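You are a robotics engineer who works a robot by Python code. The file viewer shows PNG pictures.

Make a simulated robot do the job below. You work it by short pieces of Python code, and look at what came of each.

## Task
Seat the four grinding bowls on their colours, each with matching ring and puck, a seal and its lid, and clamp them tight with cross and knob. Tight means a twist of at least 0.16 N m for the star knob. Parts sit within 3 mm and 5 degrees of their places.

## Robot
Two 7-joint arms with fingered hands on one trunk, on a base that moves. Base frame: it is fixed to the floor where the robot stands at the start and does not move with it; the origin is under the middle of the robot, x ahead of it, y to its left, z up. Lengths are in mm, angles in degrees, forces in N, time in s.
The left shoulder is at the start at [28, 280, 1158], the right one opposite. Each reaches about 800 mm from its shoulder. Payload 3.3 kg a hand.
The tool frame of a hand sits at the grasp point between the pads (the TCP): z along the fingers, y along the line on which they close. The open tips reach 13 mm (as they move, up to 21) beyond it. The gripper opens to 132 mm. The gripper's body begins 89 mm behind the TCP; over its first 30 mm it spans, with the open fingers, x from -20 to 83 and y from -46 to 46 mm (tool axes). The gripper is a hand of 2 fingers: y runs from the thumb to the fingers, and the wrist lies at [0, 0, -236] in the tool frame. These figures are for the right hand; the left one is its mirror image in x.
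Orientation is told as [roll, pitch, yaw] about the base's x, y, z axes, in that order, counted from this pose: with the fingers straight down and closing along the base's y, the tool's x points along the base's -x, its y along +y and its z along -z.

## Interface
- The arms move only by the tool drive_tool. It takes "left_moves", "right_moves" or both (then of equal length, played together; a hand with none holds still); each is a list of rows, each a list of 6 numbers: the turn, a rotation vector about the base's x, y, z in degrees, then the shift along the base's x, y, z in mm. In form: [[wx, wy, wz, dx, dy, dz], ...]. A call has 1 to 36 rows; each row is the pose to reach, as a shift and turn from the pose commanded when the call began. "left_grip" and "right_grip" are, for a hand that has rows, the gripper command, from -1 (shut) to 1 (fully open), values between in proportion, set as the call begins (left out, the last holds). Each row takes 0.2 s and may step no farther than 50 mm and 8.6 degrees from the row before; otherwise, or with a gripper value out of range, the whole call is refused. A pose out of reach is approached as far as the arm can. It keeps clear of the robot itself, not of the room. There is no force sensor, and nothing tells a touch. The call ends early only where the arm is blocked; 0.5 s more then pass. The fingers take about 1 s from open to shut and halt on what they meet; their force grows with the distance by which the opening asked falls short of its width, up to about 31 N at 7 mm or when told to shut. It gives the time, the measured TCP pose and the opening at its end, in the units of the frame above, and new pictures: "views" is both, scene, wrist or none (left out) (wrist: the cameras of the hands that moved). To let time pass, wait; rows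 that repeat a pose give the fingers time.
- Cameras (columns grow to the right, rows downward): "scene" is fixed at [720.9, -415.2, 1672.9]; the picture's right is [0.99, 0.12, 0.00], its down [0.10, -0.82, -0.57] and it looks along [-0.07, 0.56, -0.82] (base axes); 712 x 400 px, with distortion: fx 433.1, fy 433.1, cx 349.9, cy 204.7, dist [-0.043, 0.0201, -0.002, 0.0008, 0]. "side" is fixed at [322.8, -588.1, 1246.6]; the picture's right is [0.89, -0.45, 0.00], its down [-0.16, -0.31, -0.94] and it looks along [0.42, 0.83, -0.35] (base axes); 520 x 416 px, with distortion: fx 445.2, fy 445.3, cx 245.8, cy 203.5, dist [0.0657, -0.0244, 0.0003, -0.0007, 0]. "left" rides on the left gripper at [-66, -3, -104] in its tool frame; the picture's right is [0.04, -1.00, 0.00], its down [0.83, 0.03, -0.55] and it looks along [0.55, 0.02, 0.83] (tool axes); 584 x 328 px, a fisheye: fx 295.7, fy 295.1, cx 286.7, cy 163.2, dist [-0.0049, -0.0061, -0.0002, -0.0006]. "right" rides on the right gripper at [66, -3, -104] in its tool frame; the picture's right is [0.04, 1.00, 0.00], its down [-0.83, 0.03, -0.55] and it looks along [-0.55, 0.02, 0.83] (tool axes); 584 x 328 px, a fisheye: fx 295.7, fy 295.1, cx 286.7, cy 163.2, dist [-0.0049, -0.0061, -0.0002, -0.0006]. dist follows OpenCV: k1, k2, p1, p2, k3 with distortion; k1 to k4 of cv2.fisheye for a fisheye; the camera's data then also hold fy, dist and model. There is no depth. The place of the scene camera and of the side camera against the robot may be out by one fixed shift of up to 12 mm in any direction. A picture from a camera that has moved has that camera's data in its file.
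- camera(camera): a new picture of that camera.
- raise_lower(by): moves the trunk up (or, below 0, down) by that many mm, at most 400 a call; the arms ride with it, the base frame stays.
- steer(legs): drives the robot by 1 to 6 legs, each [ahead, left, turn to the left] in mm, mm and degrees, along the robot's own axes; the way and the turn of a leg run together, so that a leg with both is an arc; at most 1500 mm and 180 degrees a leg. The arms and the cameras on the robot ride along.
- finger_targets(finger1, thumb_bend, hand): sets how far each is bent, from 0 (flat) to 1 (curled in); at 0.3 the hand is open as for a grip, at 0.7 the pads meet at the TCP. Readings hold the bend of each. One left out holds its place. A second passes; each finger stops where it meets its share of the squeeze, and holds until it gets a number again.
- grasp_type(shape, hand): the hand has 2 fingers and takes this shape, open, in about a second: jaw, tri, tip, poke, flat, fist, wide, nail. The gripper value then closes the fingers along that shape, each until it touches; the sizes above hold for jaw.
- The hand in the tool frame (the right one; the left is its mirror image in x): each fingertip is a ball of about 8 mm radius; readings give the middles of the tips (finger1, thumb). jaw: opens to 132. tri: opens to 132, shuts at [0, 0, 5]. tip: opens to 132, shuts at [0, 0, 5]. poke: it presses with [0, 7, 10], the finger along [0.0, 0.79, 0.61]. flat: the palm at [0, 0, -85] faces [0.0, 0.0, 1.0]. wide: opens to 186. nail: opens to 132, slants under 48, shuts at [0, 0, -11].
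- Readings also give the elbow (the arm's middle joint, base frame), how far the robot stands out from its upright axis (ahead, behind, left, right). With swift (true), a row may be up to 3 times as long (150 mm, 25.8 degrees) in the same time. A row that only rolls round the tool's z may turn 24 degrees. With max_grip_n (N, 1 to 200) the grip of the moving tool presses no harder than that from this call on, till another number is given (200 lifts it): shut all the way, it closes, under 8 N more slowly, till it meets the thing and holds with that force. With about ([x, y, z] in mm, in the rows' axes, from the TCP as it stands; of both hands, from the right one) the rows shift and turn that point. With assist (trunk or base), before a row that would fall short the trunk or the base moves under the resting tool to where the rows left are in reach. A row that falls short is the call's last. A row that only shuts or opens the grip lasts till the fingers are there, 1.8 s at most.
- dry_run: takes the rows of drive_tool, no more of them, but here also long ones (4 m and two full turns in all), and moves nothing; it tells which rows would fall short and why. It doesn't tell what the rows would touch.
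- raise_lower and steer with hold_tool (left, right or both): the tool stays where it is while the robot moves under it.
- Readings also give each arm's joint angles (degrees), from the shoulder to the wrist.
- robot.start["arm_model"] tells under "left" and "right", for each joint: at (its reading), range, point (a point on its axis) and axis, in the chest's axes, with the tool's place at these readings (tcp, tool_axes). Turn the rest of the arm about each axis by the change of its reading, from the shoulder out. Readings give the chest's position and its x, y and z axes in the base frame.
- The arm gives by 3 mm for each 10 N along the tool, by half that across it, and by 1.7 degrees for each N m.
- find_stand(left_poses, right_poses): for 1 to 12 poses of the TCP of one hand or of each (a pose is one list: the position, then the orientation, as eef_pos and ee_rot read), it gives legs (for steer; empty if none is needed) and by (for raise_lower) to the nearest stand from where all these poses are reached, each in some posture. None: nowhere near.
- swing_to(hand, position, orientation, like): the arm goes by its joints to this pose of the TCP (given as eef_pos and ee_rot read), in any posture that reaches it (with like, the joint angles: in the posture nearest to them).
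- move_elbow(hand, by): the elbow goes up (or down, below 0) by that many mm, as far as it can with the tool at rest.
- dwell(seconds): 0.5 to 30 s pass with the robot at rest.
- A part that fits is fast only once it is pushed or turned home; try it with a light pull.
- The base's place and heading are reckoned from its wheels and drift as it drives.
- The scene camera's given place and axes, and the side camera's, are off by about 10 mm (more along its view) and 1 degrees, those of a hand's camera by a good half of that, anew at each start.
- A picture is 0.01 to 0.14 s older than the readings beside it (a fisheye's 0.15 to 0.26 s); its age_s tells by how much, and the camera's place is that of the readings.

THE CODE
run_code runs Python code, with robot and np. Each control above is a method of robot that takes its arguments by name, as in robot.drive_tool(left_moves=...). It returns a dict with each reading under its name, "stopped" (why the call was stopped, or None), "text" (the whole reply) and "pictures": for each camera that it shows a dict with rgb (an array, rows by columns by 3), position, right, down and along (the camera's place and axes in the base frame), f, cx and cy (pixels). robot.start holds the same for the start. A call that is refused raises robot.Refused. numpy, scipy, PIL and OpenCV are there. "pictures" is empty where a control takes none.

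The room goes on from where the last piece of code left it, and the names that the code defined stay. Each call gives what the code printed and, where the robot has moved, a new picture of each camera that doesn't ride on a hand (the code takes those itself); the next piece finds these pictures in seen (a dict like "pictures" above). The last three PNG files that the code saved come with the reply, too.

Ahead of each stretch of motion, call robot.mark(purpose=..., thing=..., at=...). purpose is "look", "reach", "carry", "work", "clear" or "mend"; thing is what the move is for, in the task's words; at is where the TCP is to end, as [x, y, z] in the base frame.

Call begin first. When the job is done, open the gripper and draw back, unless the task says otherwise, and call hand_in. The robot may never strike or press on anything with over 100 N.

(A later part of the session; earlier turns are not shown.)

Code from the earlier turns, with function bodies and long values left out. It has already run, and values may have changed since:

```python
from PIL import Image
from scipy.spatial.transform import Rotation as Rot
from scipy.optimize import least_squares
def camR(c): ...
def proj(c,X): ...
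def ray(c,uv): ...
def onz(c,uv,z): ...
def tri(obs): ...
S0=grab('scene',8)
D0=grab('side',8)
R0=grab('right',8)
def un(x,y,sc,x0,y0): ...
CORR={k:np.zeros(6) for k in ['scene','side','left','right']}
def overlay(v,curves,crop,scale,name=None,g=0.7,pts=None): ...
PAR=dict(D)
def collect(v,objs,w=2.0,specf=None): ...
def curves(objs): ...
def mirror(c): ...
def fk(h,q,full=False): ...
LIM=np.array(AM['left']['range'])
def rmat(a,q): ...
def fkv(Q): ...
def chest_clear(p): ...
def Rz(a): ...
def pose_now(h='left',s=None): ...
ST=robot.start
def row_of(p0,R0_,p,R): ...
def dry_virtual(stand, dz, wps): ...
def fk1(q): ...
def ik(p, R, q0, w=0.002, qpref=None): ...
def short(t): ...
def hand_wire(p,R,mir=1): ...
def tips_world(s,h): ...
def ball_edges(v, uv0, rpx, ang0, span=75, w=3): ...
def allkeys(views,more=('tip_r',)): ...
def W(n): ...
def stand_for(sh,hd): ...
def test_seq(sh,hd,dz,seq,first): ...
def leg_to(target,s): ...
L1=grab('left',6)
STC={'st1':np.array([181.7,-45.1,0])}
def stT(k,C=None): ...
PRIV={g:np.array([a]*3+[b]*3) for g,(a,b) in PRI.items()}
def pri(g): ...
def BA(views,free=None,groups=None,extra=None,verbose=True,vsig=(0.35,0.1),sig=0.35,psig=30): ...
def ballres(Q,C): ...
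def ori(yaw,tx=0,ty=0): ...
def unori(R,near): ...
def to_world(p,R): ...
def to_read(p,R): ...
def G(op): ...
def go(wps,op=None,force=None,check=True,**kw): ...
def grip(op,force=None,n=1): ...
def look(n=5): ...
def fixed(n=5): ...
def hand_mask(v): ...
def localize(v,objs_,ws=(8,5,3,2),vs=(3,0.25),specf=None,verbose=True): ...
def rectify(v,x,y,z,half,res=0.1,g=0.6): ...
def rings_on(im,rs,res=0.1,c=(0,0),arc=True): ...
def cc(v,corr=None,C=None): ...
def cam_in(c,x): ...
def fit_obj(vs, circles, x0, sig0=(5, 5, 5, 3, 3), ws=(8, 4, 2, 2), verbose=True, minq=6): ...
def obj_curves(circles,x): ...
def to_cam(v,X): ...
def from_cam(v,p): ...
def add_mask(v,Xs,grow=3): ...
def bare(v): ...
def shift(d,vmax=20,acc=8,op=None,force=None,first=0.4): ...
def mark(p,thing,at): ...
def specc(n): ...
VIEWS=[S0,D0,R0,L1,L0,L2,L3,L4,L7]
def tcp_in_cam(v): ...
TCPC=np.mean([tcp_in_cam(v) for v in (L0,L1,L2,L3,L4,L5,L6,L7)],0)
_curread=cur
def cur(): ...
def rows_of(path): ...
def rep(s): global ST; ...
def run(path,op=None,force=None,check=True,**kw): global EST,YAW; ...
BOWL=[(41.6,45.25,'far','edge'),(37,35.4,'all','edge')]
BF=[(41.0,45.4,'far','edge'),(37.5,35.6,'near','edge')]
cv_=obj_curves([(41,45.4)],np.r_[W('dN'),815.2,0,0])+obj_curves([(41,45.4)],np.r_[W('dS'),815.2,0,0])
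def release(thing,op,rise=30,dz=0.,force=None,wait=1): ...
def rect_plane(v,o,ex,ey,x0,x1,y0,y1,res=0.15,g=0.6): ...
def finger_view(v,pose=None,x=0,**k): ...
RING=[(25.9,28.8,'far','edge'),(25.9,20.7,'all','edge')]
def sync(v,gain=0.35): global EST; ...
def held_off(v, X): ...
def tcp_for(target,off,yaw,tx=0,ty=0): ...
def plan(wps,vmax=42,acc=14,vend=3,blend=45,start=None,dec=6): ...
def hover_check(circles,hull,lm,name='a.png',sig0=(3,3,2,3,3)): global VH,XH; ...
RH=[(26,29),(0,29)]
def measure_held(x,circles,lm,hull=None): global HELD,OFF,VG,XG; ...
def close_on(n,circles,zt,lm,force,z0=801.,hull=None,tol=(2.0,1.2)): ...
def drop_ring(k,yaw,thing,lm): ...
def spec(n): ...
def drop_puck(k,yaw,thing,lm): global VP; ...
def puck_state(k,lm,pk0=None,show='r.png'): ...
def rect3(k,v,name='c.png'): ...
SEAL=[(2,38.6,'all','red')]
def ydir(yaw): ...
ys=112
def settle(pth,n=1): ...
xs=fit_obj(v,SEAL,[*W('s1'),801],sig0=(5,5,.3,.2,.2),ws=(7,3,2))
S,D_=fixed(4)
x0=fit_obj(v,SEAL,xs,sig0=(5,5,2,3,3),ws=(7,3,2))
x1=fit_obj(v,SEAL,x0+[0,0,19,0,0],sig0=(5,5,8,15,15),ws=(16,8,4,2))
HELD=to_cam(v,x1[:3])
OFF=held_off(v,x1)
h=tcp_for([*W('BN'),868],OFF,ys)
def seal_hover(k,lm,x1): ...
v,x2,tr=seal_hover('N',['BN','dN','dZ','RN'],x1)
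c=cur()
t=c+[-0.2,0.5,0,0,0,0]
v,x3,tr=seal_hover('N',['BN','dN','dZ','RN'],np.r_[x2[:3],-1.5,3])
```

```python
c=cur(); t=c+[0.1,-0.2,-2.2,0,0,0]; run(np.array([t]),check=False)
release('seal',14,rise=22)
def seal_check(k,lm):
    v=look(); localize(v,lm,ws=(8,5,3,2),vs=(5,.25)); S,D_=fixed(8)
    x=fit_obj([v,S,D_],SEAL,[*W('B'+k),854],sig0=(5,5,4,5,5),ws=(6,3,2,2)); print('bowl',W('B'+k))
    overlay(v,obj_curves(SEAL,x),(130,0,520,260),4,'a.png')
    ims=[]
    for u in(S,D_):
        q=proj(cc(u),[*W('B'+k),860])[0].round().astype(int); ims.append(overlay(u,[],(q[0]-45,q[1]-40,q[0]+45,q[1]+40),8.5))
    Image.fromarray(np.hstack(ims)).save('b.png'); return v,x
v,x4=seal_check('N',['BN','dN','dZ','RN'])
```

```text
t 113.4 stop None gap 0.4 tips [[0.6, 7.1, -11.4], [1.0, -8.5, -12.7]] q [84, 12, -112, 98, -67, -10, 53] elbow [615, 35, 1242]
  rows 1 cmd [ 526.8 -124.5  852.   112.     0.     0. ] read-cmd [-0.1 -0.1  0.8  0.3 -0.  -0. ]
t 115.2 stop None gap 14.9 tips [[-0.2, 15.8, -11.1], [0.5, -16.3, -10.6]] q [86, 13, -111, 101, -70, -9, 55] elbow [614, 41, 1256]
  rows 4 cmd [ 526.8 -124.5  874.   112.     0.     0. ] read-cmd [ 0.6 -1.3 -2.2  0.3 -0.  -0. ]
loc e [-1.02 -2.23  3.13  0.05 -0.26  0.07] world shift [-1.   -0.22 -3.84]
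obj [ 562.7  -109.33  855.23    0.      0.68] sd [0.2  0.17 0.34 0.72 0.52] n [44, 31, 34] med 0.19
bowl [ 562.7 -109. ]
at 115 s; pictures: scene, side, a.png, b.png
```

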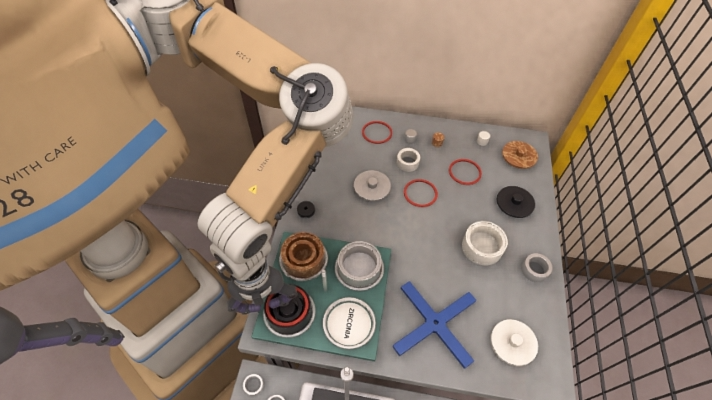

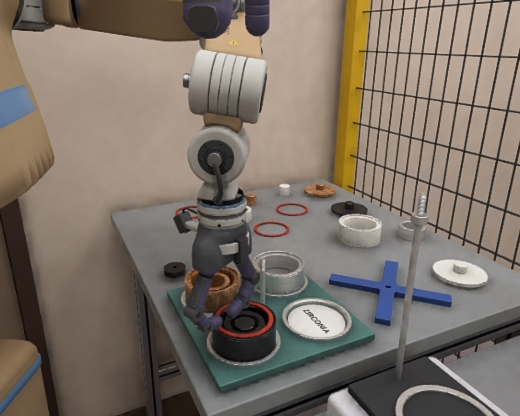

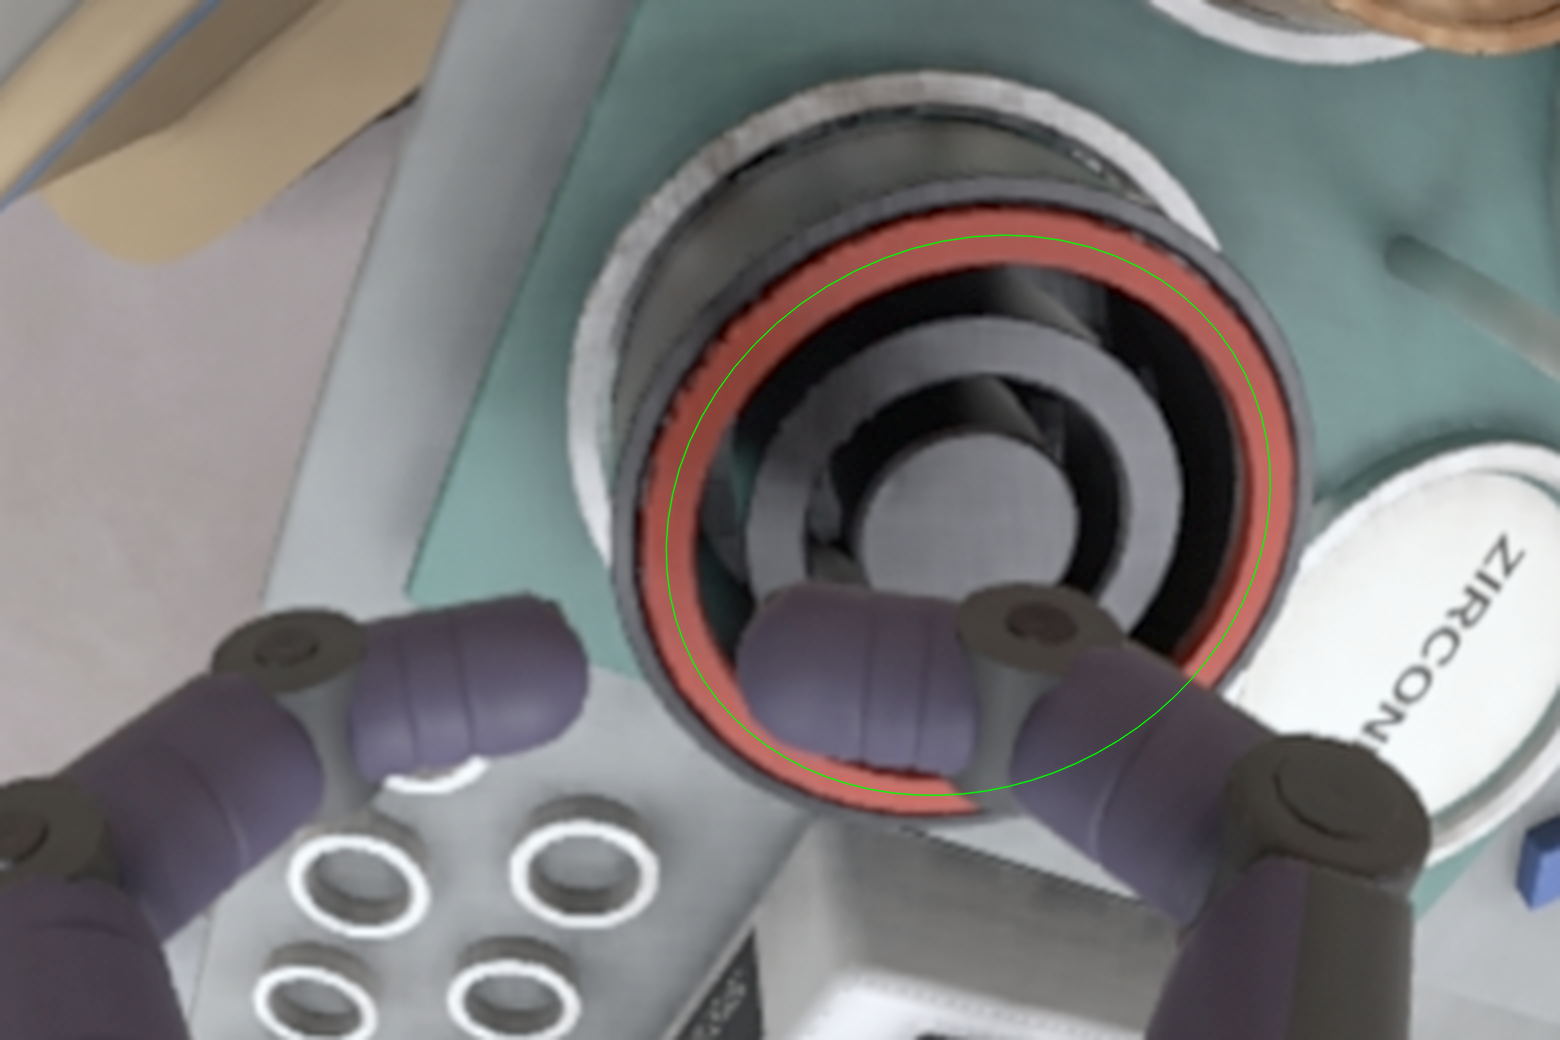

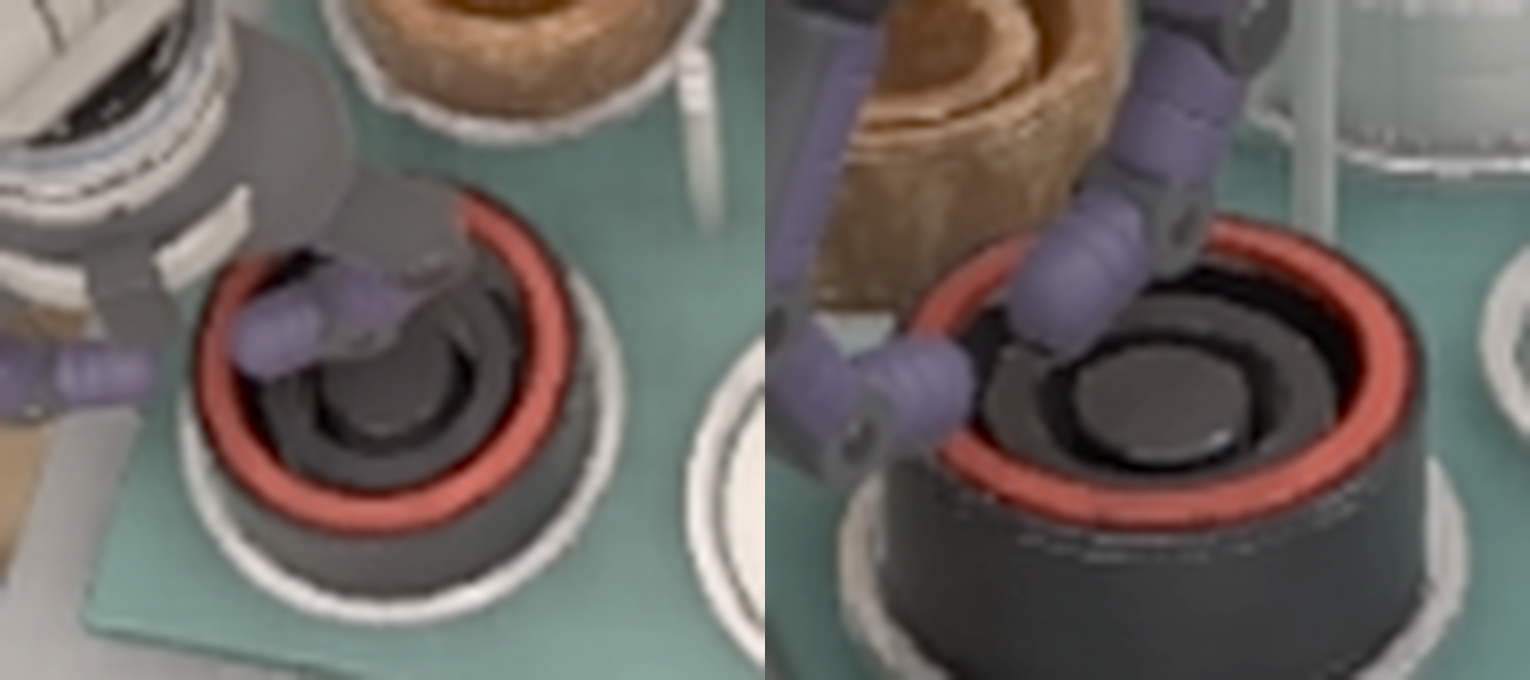

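```python
FST=np.array([334.,134.,-60.])
b0=np.array(ST['robot x, y, heading']); rel=Rz(FST[2])[:2,:2].T@(W('bZ')-FST[:2]); pre=b0[:2]+Rz(b0[2])[:2,:2]@rel; print(pre)
mark('reach','zirconia grinding bowl',[*W('bZ'),830])
c=cur(); go([[c[0]+5,c[1]+5,930,ys],[660,30,932,140],[*pre,905,150+24.5]],blend=50)
rep(robot.grasp_type(shape='jaw',hand='left'))
mid=(225,85,-49); l1=leg_to(mid,ST); l2=leg_to(FST,{'robot x, y, heading':mid}); print(l1,l2)
rep(robot.steer(legs=[l1,l2])); print(ST['robot x, y, heading'],ST['stands out'],ST['text'][:200])
b=ST['robot x, y, heading']; A,t=stT('st1'); STC['st2']=np.array([b[0],b[1],0.]); c0=STC['st2']+[0,0,850]; CORR['st2']=np.r_[A@c0+t-c0,CORR['st1'][3:]]; STAND='st2'
YAW=150; EST=_curread(); print(EST.round(1))
F1=look(); overlay(F1,curves(['bZ','rS','lN','lZ','BS','dZ','s2','s3','lA']),(0,0,584,328),2.7,'a.png')
```

```text
[762.82531378 192.31562047]
t 119.1 stop None gap 14.8 tips [[-0.2, 15.8, -11.1], [0.6, -15.4, -10.7]] q [97, 69, -118, 85, -68, 4, 46] elbow [614, 311, 1290]
  rows 15 cmd [762.8 192.3 905.  174.5   0.    0. ] read-cmd [-0.6 -1.7 -0.9  0.3 -0.2  0.2]
t 120.0 stop None gap 128.1 tips [[0.4, 71.4, 6.1], [0.2, -73.3, 5.0]] q [97, 69, -118, 85, -68, 4, 46] elbow [614, 311, 1290]
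[-55.33611047789177, 125.76703373565003, -13.5] [23.440945313267882, 117.37321267016084, -11.0]
t 122.9 stop None gap 132.0 tips [[-0.5, 73.2, 5.4], [-0.1, -73.9, 5.7]] q [97, 69, -118, 85, -68, 4, 46] elbow [872, 276, 1287]
[327.2, 129.3, -59.8] [441.0, 300.0, 610.0, 339.0] time: 122.9
left_eef_pos: [958.5, 103.3, 905.8]
left_ee_rot: [0.1, -0.2, 150.2]
left_finger_gap: 132.0
left_shape: jaw
left_bend: [0.3, 0.3]
left_fingertips: [[-0.5, 73.2, 5.4], [-0.1, -73.9, 5.7]]
le
[959.  102.4 905.3 150.1   0.    0.2]
at 123 s; pictures: scene, side, a.png
```

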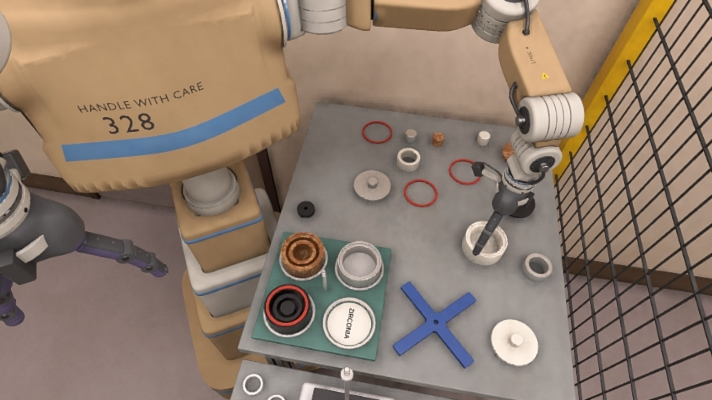

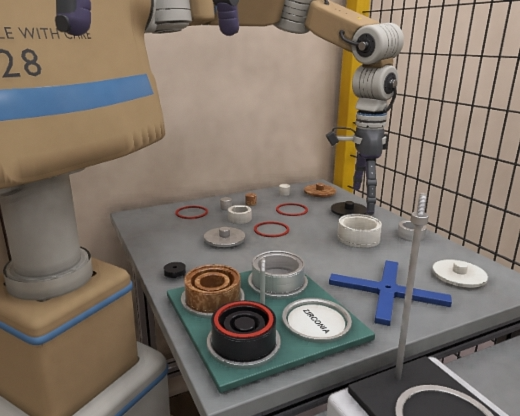

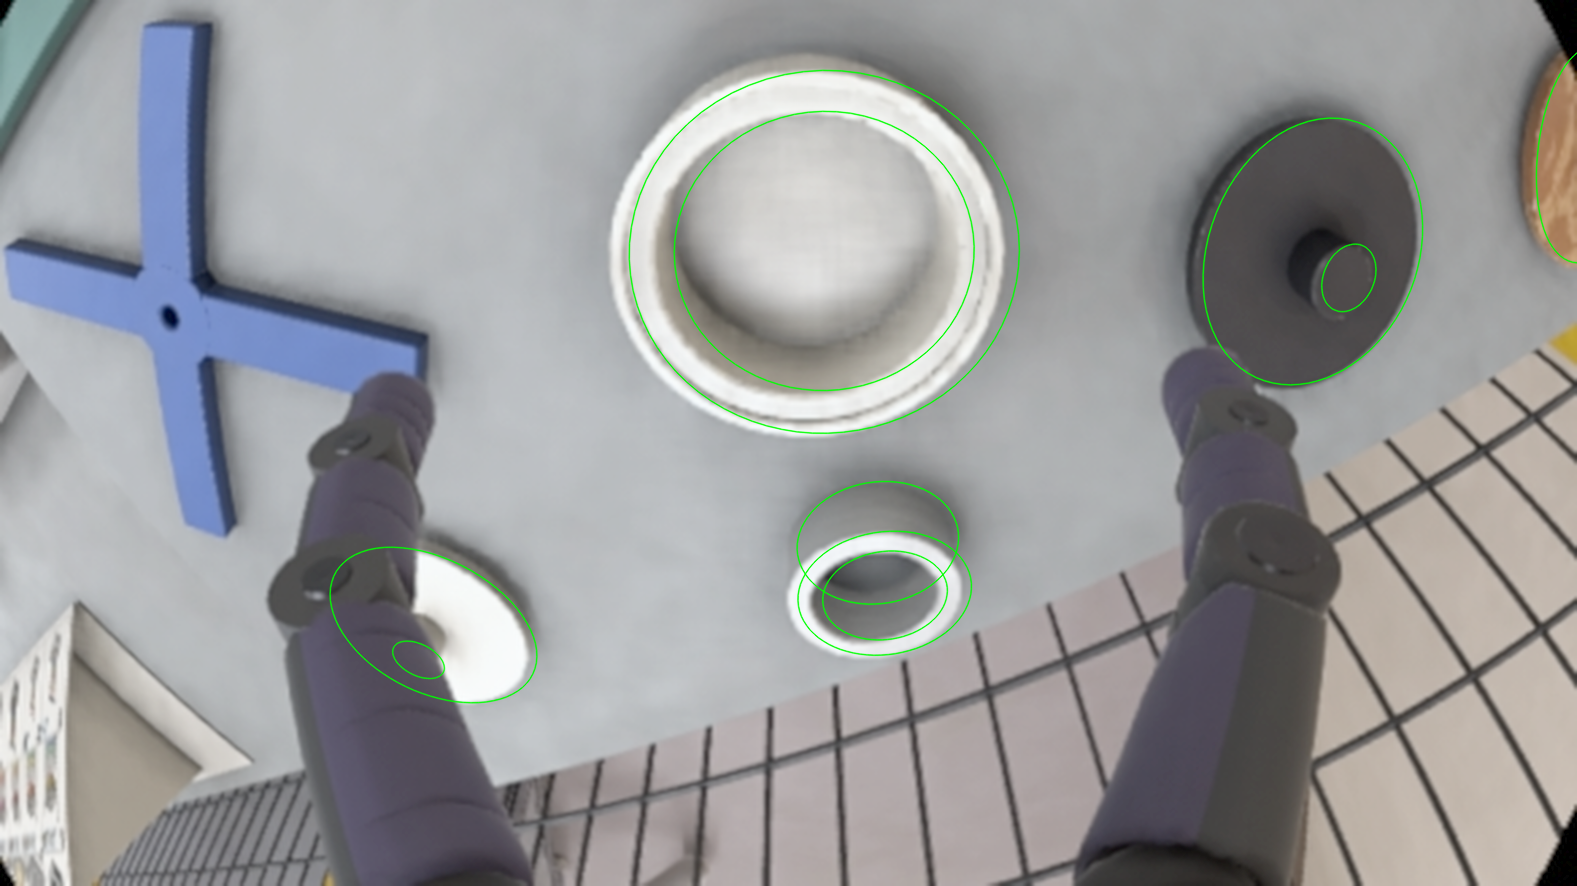

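```python
lmF=['bZ','rS','lN','lZ']
localize(F1,lmF,ws=(9,6,3,2),vs=(6,.5)); CORR['st2'][:3]+=camR(F1).T@F1['e'][:3]; F1['e'][:]=0
PRIV['st2']=np.array([15,15,.9,.1,.1,.8])
F1['objs']=lmF; VIEWS.append(F1)
for it in range(2):
    collect(F1,lmF); BA([S0,D0,R0,L1,F1],free=[n+a for n in lmF for a in'xy'],groups=['st2'],verbose=it==1,vsig=(0.6,0.08))
print({n:W(n).round(1) for n in lmF}); EST=_curread(); print(EST.round(1)); sync(F1)
# fence: lowest rail, seen in F1, scene and side
cF=cc(F1); u27=lambda x,y:un(x,y,2.7,0,0)
def plane(c,uvs):
    r=ray(c,np.array(uvs)); n=np.linalg.svd(r)[2][-1]; return n,n@c['position']
pl=[plane(cF,[u27(545,829),u27(772,767),u27(990,689),u27(1213,587),u27(1470,455)]),plane(cc(D0),[un(x,y,7,290,175) for x,y in[(410,78),(640,192),(1030,365),(1440,555)]])]
for y in(-100,66,240,400): print(y,np.linalg.solve([[p[0][0],p[0][2]] for p in pl],[p[1]-p[0][1]*y for p in pl]).round(0))
print('table back edge',[onz(cF,u27(*q),801).round(0) for q in[(500,783),(905,662),(1330,470),(1540,350)]])
print('yellow post',tri([(cc(S0),un(1105,330,2,0,0)),(cc(D0),un(365,110,7,290,175))]))
```

```text
loc e [ 5.15 -1.22  0.49  0.13  0.27  0.07] world shift [ 2.12  4.75 -1.09]
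med err [0.12, 0.2, 0.15, 0.15, 0.17]
st2 [ 2.55  2.04 -0.44 -0.03  0.08  0.06] [0.75 2.15 0.75 0.09 0.07 0.17]
view e [[0.31, 0.14, 0.14, 0.0, -0.02, -0.03], [0.1, 0.46, 0.01, 0.06, 0.0, 0.06], [0.01, -0.11, 0.16, -0.0, 0.02, 0.01]]
{'bZ': array([961.3, 108.6]), 'rS': array([1075.6,   66.3]), 'lN': array([1045.2,  243.5]), 'lZ': array([1017.1, -104.9])}
[961.1 106.  904.5 150.3  -0.    0.3]
true-est [ 0.2 -0.4 -1.6] true [961.4 105.6 903. ]
-100 [1208.  775.]
66 [1205.  780.]
240 [1201.  785.]
400 [1198.  791.]
table back edge [array([[1126., -174.,  801.]]), array([[1139.,   50.,  801.]]), array([[1145.,  240.,  801.]]), array([[1152.,  366.,  801.]])]
yellow post (array([1155.05809861,  396.97133651,  792.03571706]), [array([-1.7, -2.1]), array([2.2, 0.9])])
at 123 s; pictures: none, as the robot has not moved
```

```python
EST[3:]=[150.3,0,0]
def go(wps,op=None,force=None,check=True,hold=1,**kw): return run(settle(plan(wps,**kw),hold) if hold else plan(wps,**kw),op,force,check)
def sync(v,gain=0.35):
    global EST; new=from_cam(v,TCPC); rd=_curread()[:3]; print('cam-est',(new-EST[:3]).round(1),'read-est',(rd-EST[:3]).round(1))
    EST[:2]+=gain*np.clip(new[:2]-EST[:2],-3,3); EST[2]+=0.25*np.clip((new[2]+rd[2])/2-EST[2],-1.5,1.5); return np.r_[new[:2],(new[2]+rd[2])/2]
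go([[*W('bZ'),870,150],[*W('bZ'),830,150]],op=112,hold=0); grip(0,force=200)
BH=[(42,45.5),(0,45.5)]
measure_held(np.r_[W('bZ'),801,0,0],BOWL,['rS','lN','lZ'],BH)
mark('carry','zirconia grinding bowl',[*W('dZ'),845])
c=cur(); h=tcp_for([*W('dZ'),842],OFF,132)
go([[c[0],c[1],882,150],[h[0]+70,h[1]+5,886,135],h],blend=55)
PAR['Seal_z']=857.2; PAR['SNx'],PAR['SNy']=562.7,-109.3
_spec6=spec
def spec(n):
    if n[0]=='S': return [('Seal_z','seal_R','all','red')]
    return _spec6(n)
xb=hover_check(BOWL,BH,['dZ','SN','BS','lZ'],sig0=(3,3,1,1,1)); print(W('dZ'))
```

```text
t 124.6 stop None gap 110.8 tips [[-0.2, 61.4, 7.0], [-0.1, -64.4, 5.2]] q [83, 64, -119, 77, -54, 4, 45] elbow [870, 254, 1255]
  rows 6 cmd [961.3 108.6 830.  150.    0.    0. ] read-cmd [-2.1  1.9  0.9  0.3 -0.   0.3]
t 126.4 stop None gap 80.5 tips [[-0.2, 47.7, 5.3], [1.0, -52.3, 5.0]] q [83, 64, -119, 77, -54, 4, 45] elbow [873, 252, 1252]
loc e [-3.11  1.36 -0.86 -0.18  0.02 -0.19] world shift [-1.1  -2.97  1.48]
cam-est [-1.5 -1.   0.9] read-est [-0.1  1.2 -0.8]
obj [961.41 108.97 801.15   0.01   0.03] sd [0.25 0.21 0.26 0.26 0.26] n [26, 61] med 0.45
OFF [ 0.66 -1.96 29.77]
t 130.4 stop None gap 80.5 tips [[-0.2, 47.7, 5.3], [1.0, -52.3, 5.0]] q [86, 19, -109, 89, -69, -4, 82] elbow [785, 41, 1256]
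  rows 16 cmd [ 684.2 -114.4  871.8  132.     0.     0. ] read-cmd [ 0.8  1.6 -0.7  0.2  0.1  0.4]
loc e [-1.9   0.91 -0.04 -0.02  0.09  0.07] world shift [-0.99 -1.79  0.54]
cam-est [-1.6  1.   0.4] read-est [ 0.8  1.6 -0.7]
pred [ 684.53 -112.62  842.43    0.      0.  ]
obj [ 684.07 -112.66  842.22    0.58    0.38] sd [0.34 0.36 0.35 0.47 0.48] n [25, 62] med 0.3
[ 686.1357583 -113.5844156]
at 130 s; pictures: scene, side, g.png, a.png
```

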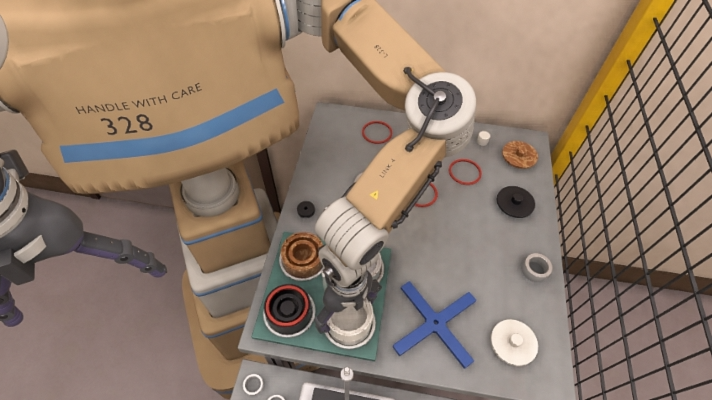

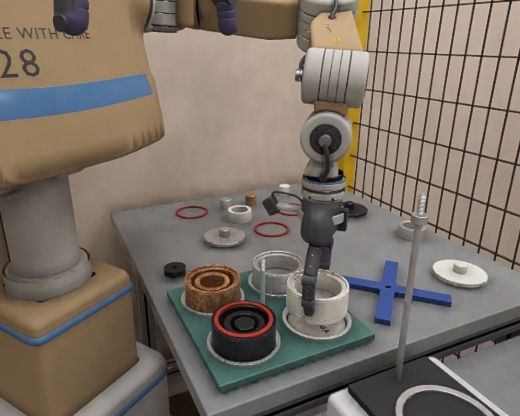

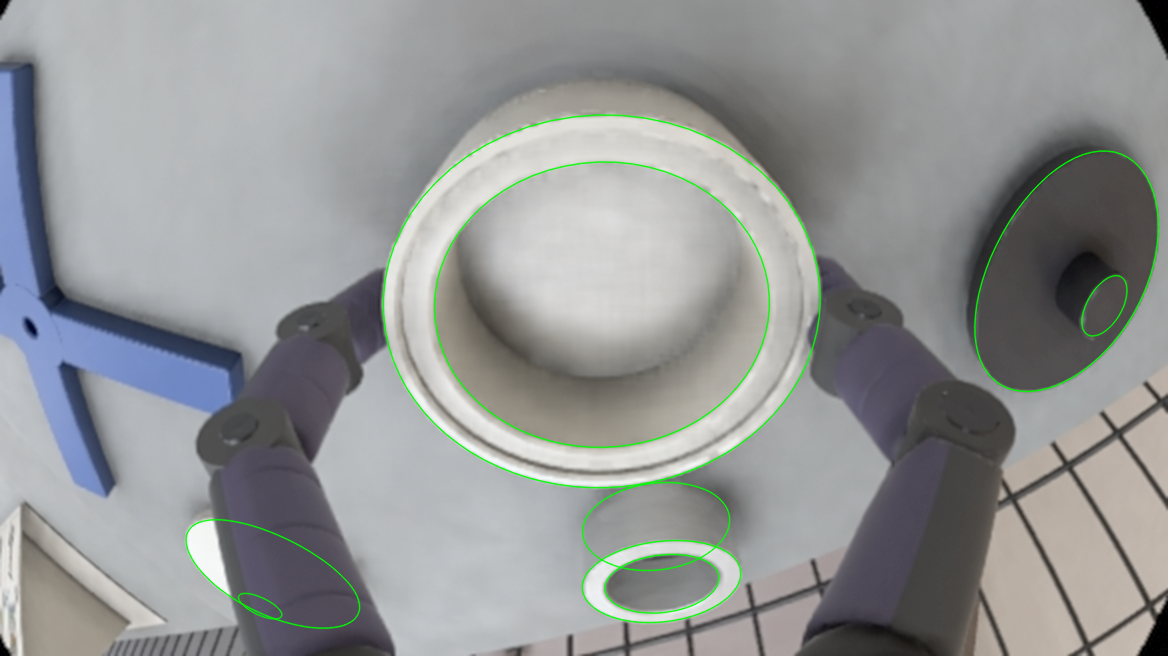

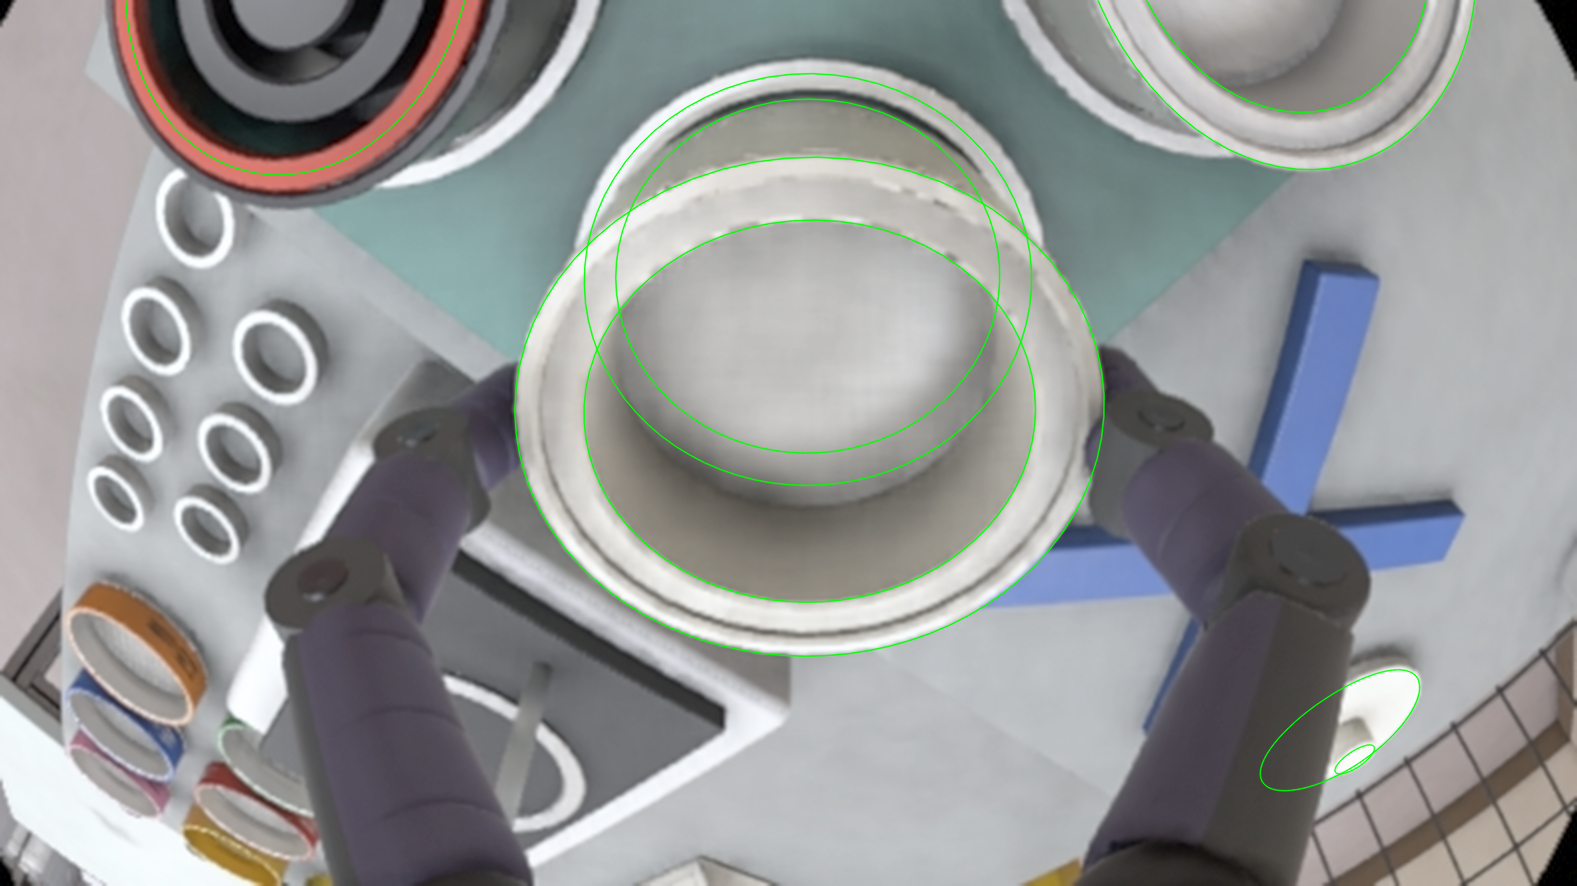

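```python
CORR['st2'][:2]+=[-1.0,-2.0]
c=cur(); t=c+[1.4,-0.6,-27.2,0,0,0]; go([t+[0,0,14,0,0,0],t],vmax=14,acc=6,dec=4,blend=6,hold=0)
release('zirconia grinding bowl',108,36)
v=look(); localize(v,['dZ','SN','BS'],ws=(8,5,3,2),vs=(5,.25)); xb=fit_obj(v,BOWL,[*W('dZ'),815.3],sig0=(3,3,3,1,1),ws=(6,4,2,2))
overlay(v,obj_curves(BOWL,xb)+curves(['dZ']),(0,0,584,328),2,'r.png')
if np.hypot(*(xb[:2]-W('dZ')))>2.2 or abs(xb[2]-815.5)>2.5: raise RuntimeError('bowl')
mark('reach','zirconia ring',[*W('rZ'),829])
c=cur(); pth=plan([[c[0]+60,c[1]+20,892,132],[835,170,892,140],[*W('rZ')+[4,-8],872,150],[*W('rZ'),828.8,150]],blend=45); print(short(robot.dry_run(left_moves=rows_of(pth))['text'])); print(pth.round())
```

```text
t 131.4 stop None gap 80.6 tips [[-0.2, 47.7, 5.3], [0.1, -52.6, 3.1]] q [82, 18, -110, 85, -66, -6, 79] elbow [779, 44, 1235]
  rows 4 cmd [ 685.1 -114.7  844.5  132.     0.     0. ] read-cmd [1.2 1.5 1.3 0.1 0.1 0.4]
t 133.7 stop None gap 109.7 tips [[-0.4, 62.0, 6.0], [0.2, -62.9, 4.1]] q [87, 19, -110, 90, -69, -3, 82] elbow [786, 42, 1262]
  rows 5 cmd [ 685.1 -114.7  880.5  132.     0.     0. ] read-cmd [-0.3 -0.2 -0.3  0.2  0.1  0.3]
loc e [ 1.3   0.15 -3.86  0.18 -0.   -0.31] world shift [-0.26  2.37  3.3 ]
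obj [ 686.53 -114.07  813.42   -0.07    0.41] sd [0.58 0.62 0.64 0.87 0.84] n [20, 26] med 0.53
ok
[[ 694. -112.  882.  132.    0.    0.]
 [ 715. -105.  886.  132.    0.    0.]
 [ 743.  -85.  891.  132.    0.    0.]
 [ 761.  -49.  892.  133.    0.    0.]
 [ 774.  -11.  892.  135.    0.    0.]
 [ 787.   28.  892.  136.    0.    0.]
 [ 800.   66.  892.  137.    0.    0.]
 [ 813.  104.  892.  138.    0.    0.]
 [ 825.  143.  892.  139.    0.    0.]
 [ 827.  183.  890.  141.    0.    0.]
 [ 817.  222.  885.  143.    0.    0.]
 [ 805.  257.  881.  146.    0.    0.]
 [ 795.  288.  877.  147.    0.    0.]
 [ 786.  313.  871.  149.    0.    0.]
 [ 780.  329.  858.  150.    0.    0.]
 [ 778.  333.  843.  150.    0.    0.]
 [ 777.  335.  833.  150.    0.    0.]
 [ 777.  336.  829.  150.    0.    0.]]
at 134 s; pictures: scene, side, r.png
```

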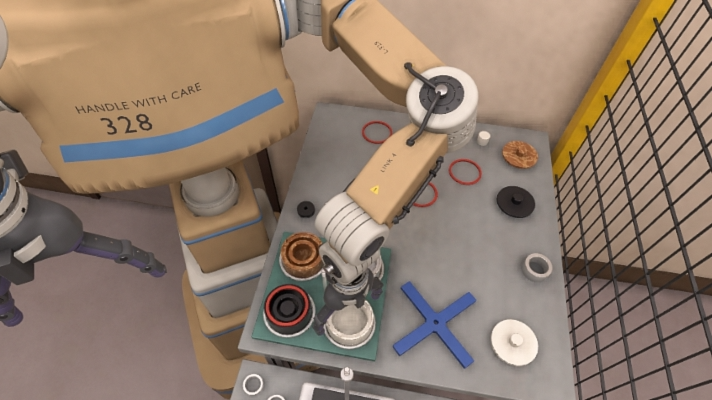

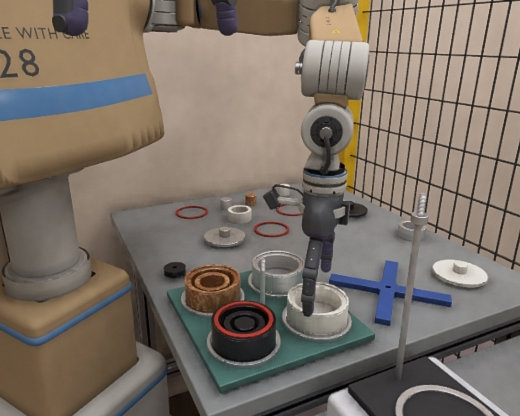

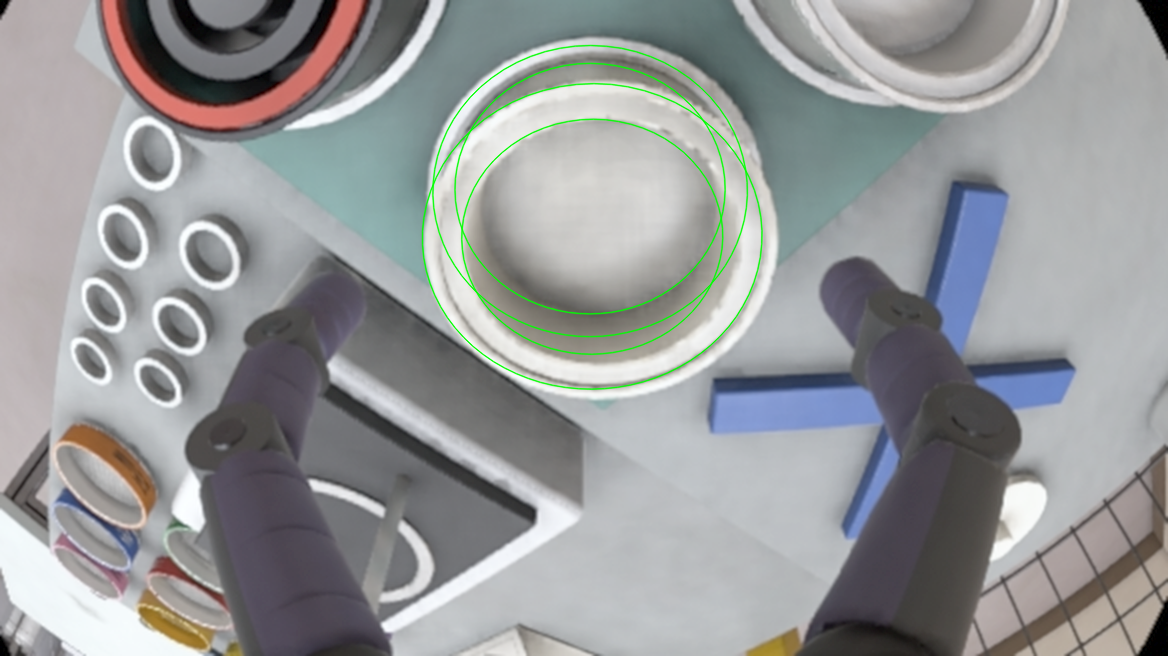

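```python
run(settle(pth),op=76)
S,D_=fixed(8); xb=fit_obj([S,D_],BF,[*W('dZ'),815.2],ws=(3,2,2)); print(W('dZ'))
cv_=sum([obj_curves([(41,45.4)],np.r_[W('d'+k),815.2,0,0]) for k in'ASNZ'],[])
overlay(D_,cv_,(170,235,365,375),8,'b.png')
close_on('rZ',RING,828.8,['s2','s3','pA','lN','pZ'],12,hull=RH)
```

```text
t 137.3 stop stopped in row 16 (left hand): the arm was blocked; the commanded pose is now the measured one gap 75.6 tips [[-0.4, 44.6, 4.7], [0.0, -46.2, 6.6]] q [88, 119, -125, 133, -59, -23, 36] elbow [751, 492, 1276]
  rows 19 cmd [776.9 335.8 828.8 150.    0.    0. ] read-cmd [  7.2 -19.5  39.5  -1.1  -0.1   0.5]
time: 137.3
left_eef_pos: [782.7, 315.8, 869.4]
left_ee_rot: [0.3, -0.3, 148.8]
left_finger_gap: 75.6
left_shape: jaw
left_bend: [0.47, 0.47]
left_fingertips: [[-0.4, 44.6, 4.7], [0.0, -46.2, 6.6]]
left_joint angles: [87.5, 118.8, -125.1, 132.7, -59.3, -23.1, 35.5]
left_elbow: [751.2, 491.8, 1276.1]
right_eef_pos: [424.1, -267.9, 1244.6]
right_ee_rot: [-0.2, 0.1, -59.8]
right_finger_gap: 132.0
right_shape: jaw
right_bend: [0.3, 0.3]
right_fingertips: [[0.2, 74.0, 5.4], [-0.3, -74.2, 5.4]]
right_
Traceback (most recent call last):
  File "code62", line 2, in <module>
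    run(settle(pth),op=76)
    ~~~^^^^^^^^^^^^^^^^^^^
  File "code29", line 25, in run
    if s['stopped']: print(s['text'][:500]); EST=_curread(); raise RuntimeError('stopped')
                                                             ^^^^^^^^^^^^^^^^^^^^^^^^^^^^^
RuntimeError: stopped
at 137 s; pictures: scene, side
```

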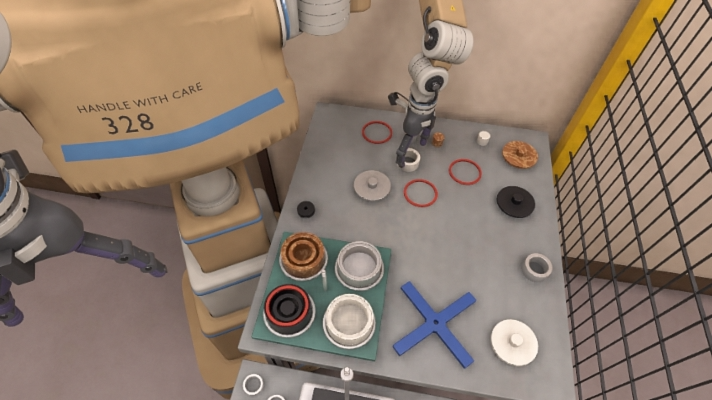

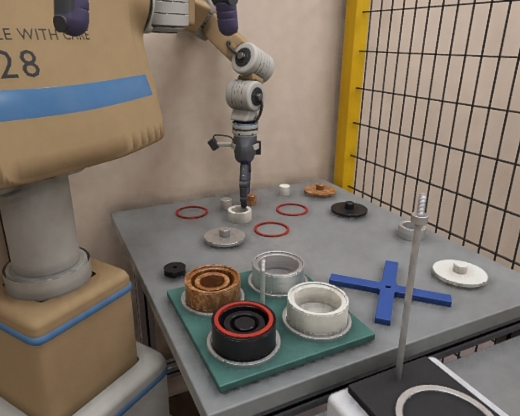

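```python
print(ST['stands out'],ST['chest position'],ST['chest axes'],ST['robot x, y, heading'])
def chest(s=None):
    s=s or ST; return np.array(s['chest position']),np.array(s['chest axes']).T
def fkw(q,ch=None):
    cp,ca=ch or chest(); p,R,Ps,_=fk1(q); return cp+ca@p,ca@R,Ps@ca.T+cp
p_,R_,Ps=fkw(ST['left_joint angles']); print(p_.round(0),Ps.round(0))
def ikw(p,R,q0,ch=None,extra=None):
    ch=ch or chest()
    def f(q):
        a,b,Ps=fkw(q,ch); return np.r_[a-p,Rot.from_matrix(b@R.T).as_rotvec(degrees=True)*3,0.003*(q-q0),extra(q,Ps) if extra else []]
    o=least_squares(f,np.clip(q0,LIM[:,0]+.2,LIM[:,1]-.2),bounds=(LIM[:,0],LIM[:,1])); return o.x,np.linalg.norm(o.fun[:6])
q0=np.array(ST['left_joint angles'])
for n,z in[('rZ',829),('rZ',885),('pS',829),('pS',885),('pA',829),('pA',885),('pZ',829),('pZ',885),('s3',800),('s2',800),('lA',822)]:
    p=np.r_[W(n),z]; q,e=ikw(p,ori(150),q0); P1=fkw(q)[2]; out=[(n,z,'same',q.round().astype(int).tolist(),P1[3].round().astype(int).tolist(),round(e,1))]
    for ez in(1340,1400,1460,1520):
        q,e=ikw(p,ori(150),q,extra=lambda q,Ps:[0.05*(Ps[3,2]-ez)])
    P1=fkw(q)[2]; print(out[0],'| up',q.round().astype(int).tolist(),P1[3].round().astype(int).tolist(),P1[4].round().astype(int).tolist(),round(e,1))
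S,D_=fixed(8); fit_obj([S,D_],BF,[*W('dZ'),815.2],ws=(3,2,2)); print(W('dZ'))
cv_=sum([obj_curves([(41,45.4)],np.r_[W('d'+k),815.2,0,0]) for k in'ASNZ'],[])
overlay(D_,cv_,(170,235,365,375),8,'b.png')
```

```text
[441.0, 300.0, 616.0, 339.0] [334.7, 126.9, 1284.3] [[0.503, -0.8642, -0.0111], [0.8643, 0.503, -0.0019], [0.0072, -0.0086, 0.9999]] [327.0, 129.2, -59.8]
[781. 317. 870.] [[ 527.  221. 1285.]
 [ 584.  254. 1285.]
 [ 629.  329. 1287.]
 [ 753.  492. 1274.]
 [ 808.  330. 1171.]
 [ 782.  318. 1106.]
 [ 782.  318. 1051.]]
('rZ', 829, 'same', [93, 119, -139, 125, -49, -26, 26], [747, 495, 1258], np.float64(0.0)) | up [-28, 105, -61, 126, 0, -23, 37] [851, 367, 1324] [803, 347, 1131] 0.6
('rZ', 885, 'same', [85, 124, -120, 135, -62, -21, 34], [730, 507, 1285], np.float64(0.0)) | up [-14, 116, -74, 135, 0, -20, 37] [837, 361, 1384] [799, 345, 1188] 0.4
('pS', 829, 'same', [87, 133, -135, 117, -44, -17, 5], [686, 528, 1276], np.float64(0.0)) | up [33, 108, -124, 118, 0, -13, 20] [804, 440, 1334] [791, 429, 1135] 0.5
('pS', 885, 'same', [80, 139, -120, 125, -55, -13, 10], [664, 534, 1308], np.float64(0.0)) | up [19, 119, -111, 127, 0, -10, 20] [792, 430, 1391] [787, 426, 1191] 0.3
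('pA', 829, 'same', [87, 122, -131, 104, -47, -8, 7], [736, 503, 1274], np.float64(0.0)) | up [5, 106, -94, 106, 0, -1, 29] [830, 404, 1335] [852, 417, 1137] 0.5
('pA', 885, 'same', [81, 128, -115, 111, -58, -6, 10], [714, 516, 1298], np.float64(0.0)) | up [3, 117, -93, 114, 0, 2, 29] [817, 396, 1389] [849, 415, 1192] 0.3
('pZ', 829, 'same', [83, 101, -136, 69, -39, 18, 5], [814, 434, 1269], np.float64(0.0)) | up [-29, 99, -61, 74, 0, 25, 34] [847, 380, 1298] [945, 427, 1130] 0.8
('pZ', 885, 'same', [80, 109, -114, 73, -58, 13, -3], [793, 458, 1287], np.float64(0.0)) | up [-13, 109, -76, 82, 0, 26, 34] [841, 377, 1350] [944, 426, 1185] 0.5
('s3', 800, 'same', [84, 95, -136, 90, -37, 0, 25], [832, 407, 1265], np.float64(0.0)) | up [-63, 110, -25, 93, 0, 6, 48] [870, 315, 1301] [918, 325, 1107] 0.6
('s2', 800, 'same', [77, 87, -132, 116, -38, -22, 48], [849, 373, 1258], np.float64(0.0)) | up [91, 86, -147, 117, -36, -22, 49] [852, 369, 1261] [841, 248, 1102] 0.2
('lA', 822, 'same', [54, 74, -135, 30, -14, 49, 31], [855, 334, 1209], np.float64(0.0)) | up [61, 75, -147, 36, -7, 46, 37] [857, 337, 1221] [1017, 378, 1108] 2.2
obj [ 686.99 -112.46  815.83    0.46   -0.14] sd [0.81 0.88 0.72 0.84 0.94] n [23, 16, 23, 15] med 0.17
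[ 686.1357583 -113.5844156]
at 137 s; pictures: b.png
```

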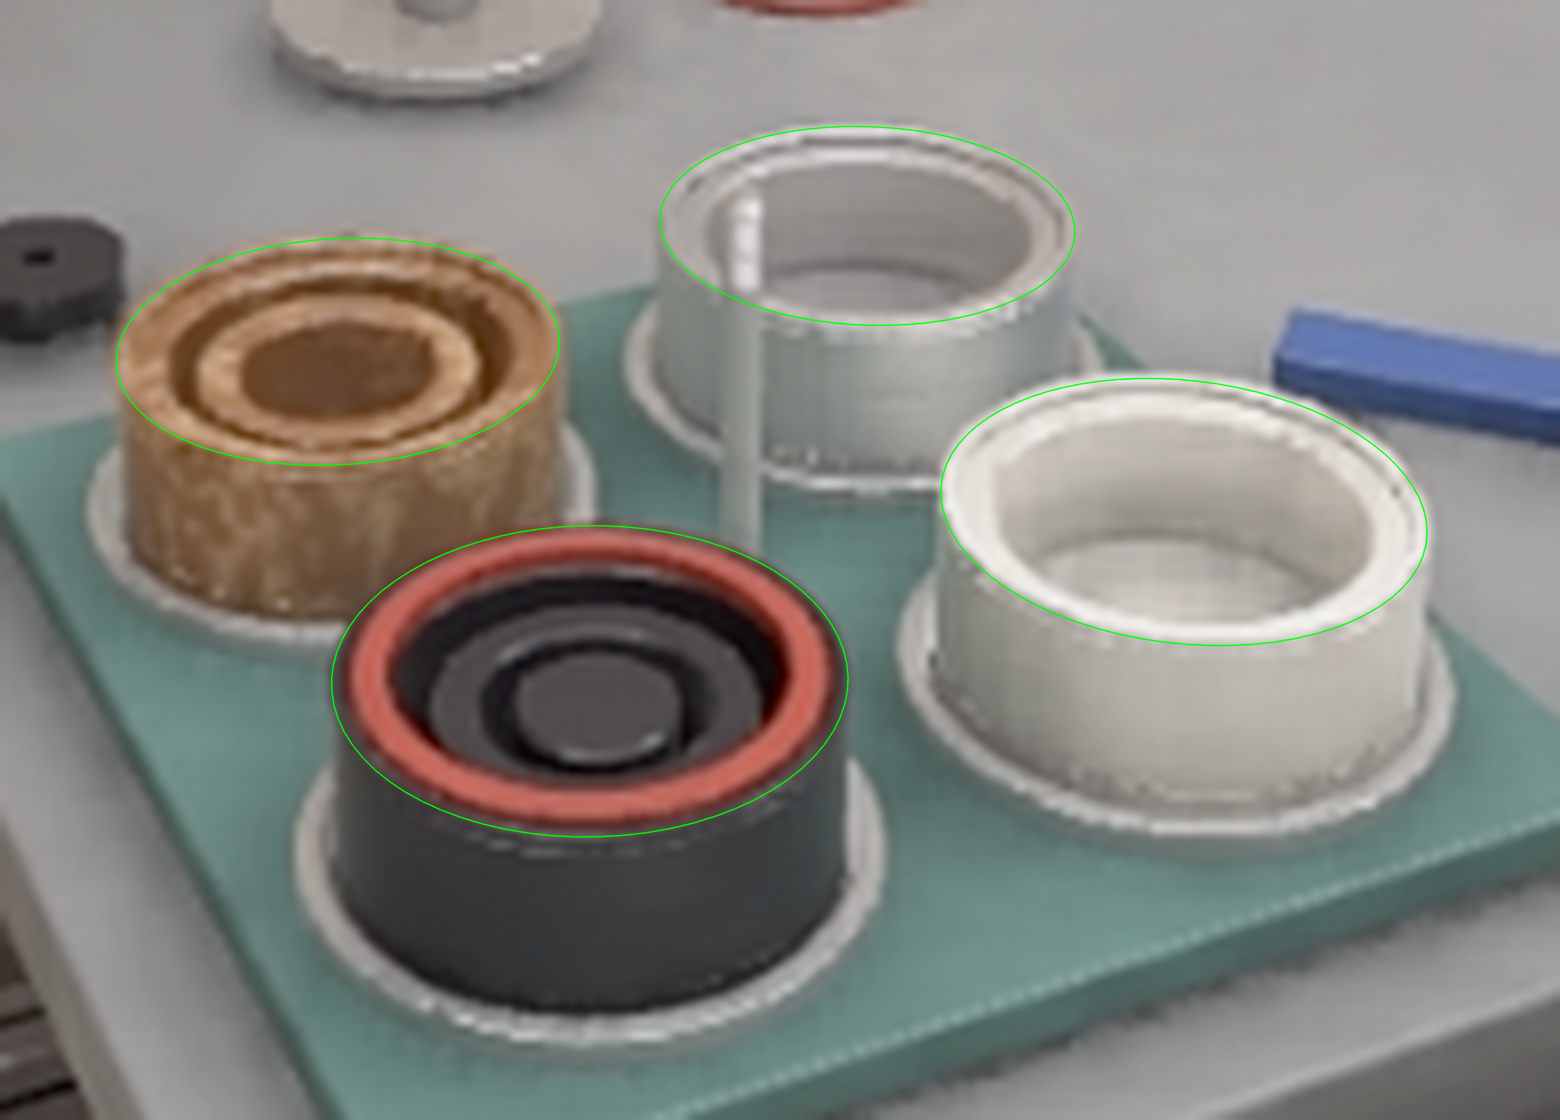

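```python
mark('mend','zirconia ring',[*W('rZ'),829])
rep(robot.move_elbow(hand='left',by=75)); print(ST['text'][:160]); EST=_curread(); print(EST.round(1))
```

```text
t 139.1 stop None gap 75.6 tips [[-0.4, 44.6, 4.7], [0.0, -46.2, 6.6]] q [27, 110, -92, 133, -27, -21, 38] elbow [810, 425, 1348]
time: 139.1
left_eef_pos: [781.3, 316.8, 867.9]
left_ee_rot: [0.3, -0.3, 148.8]
left_finger_gap: 75.6
left_shape: jaw
left_bend: [0.47, 0.47]
left_fingertips: [
[782.7 317.3 866.8 148.9  -0.1   0.5]
at 139 s; pictures: scene, side
```

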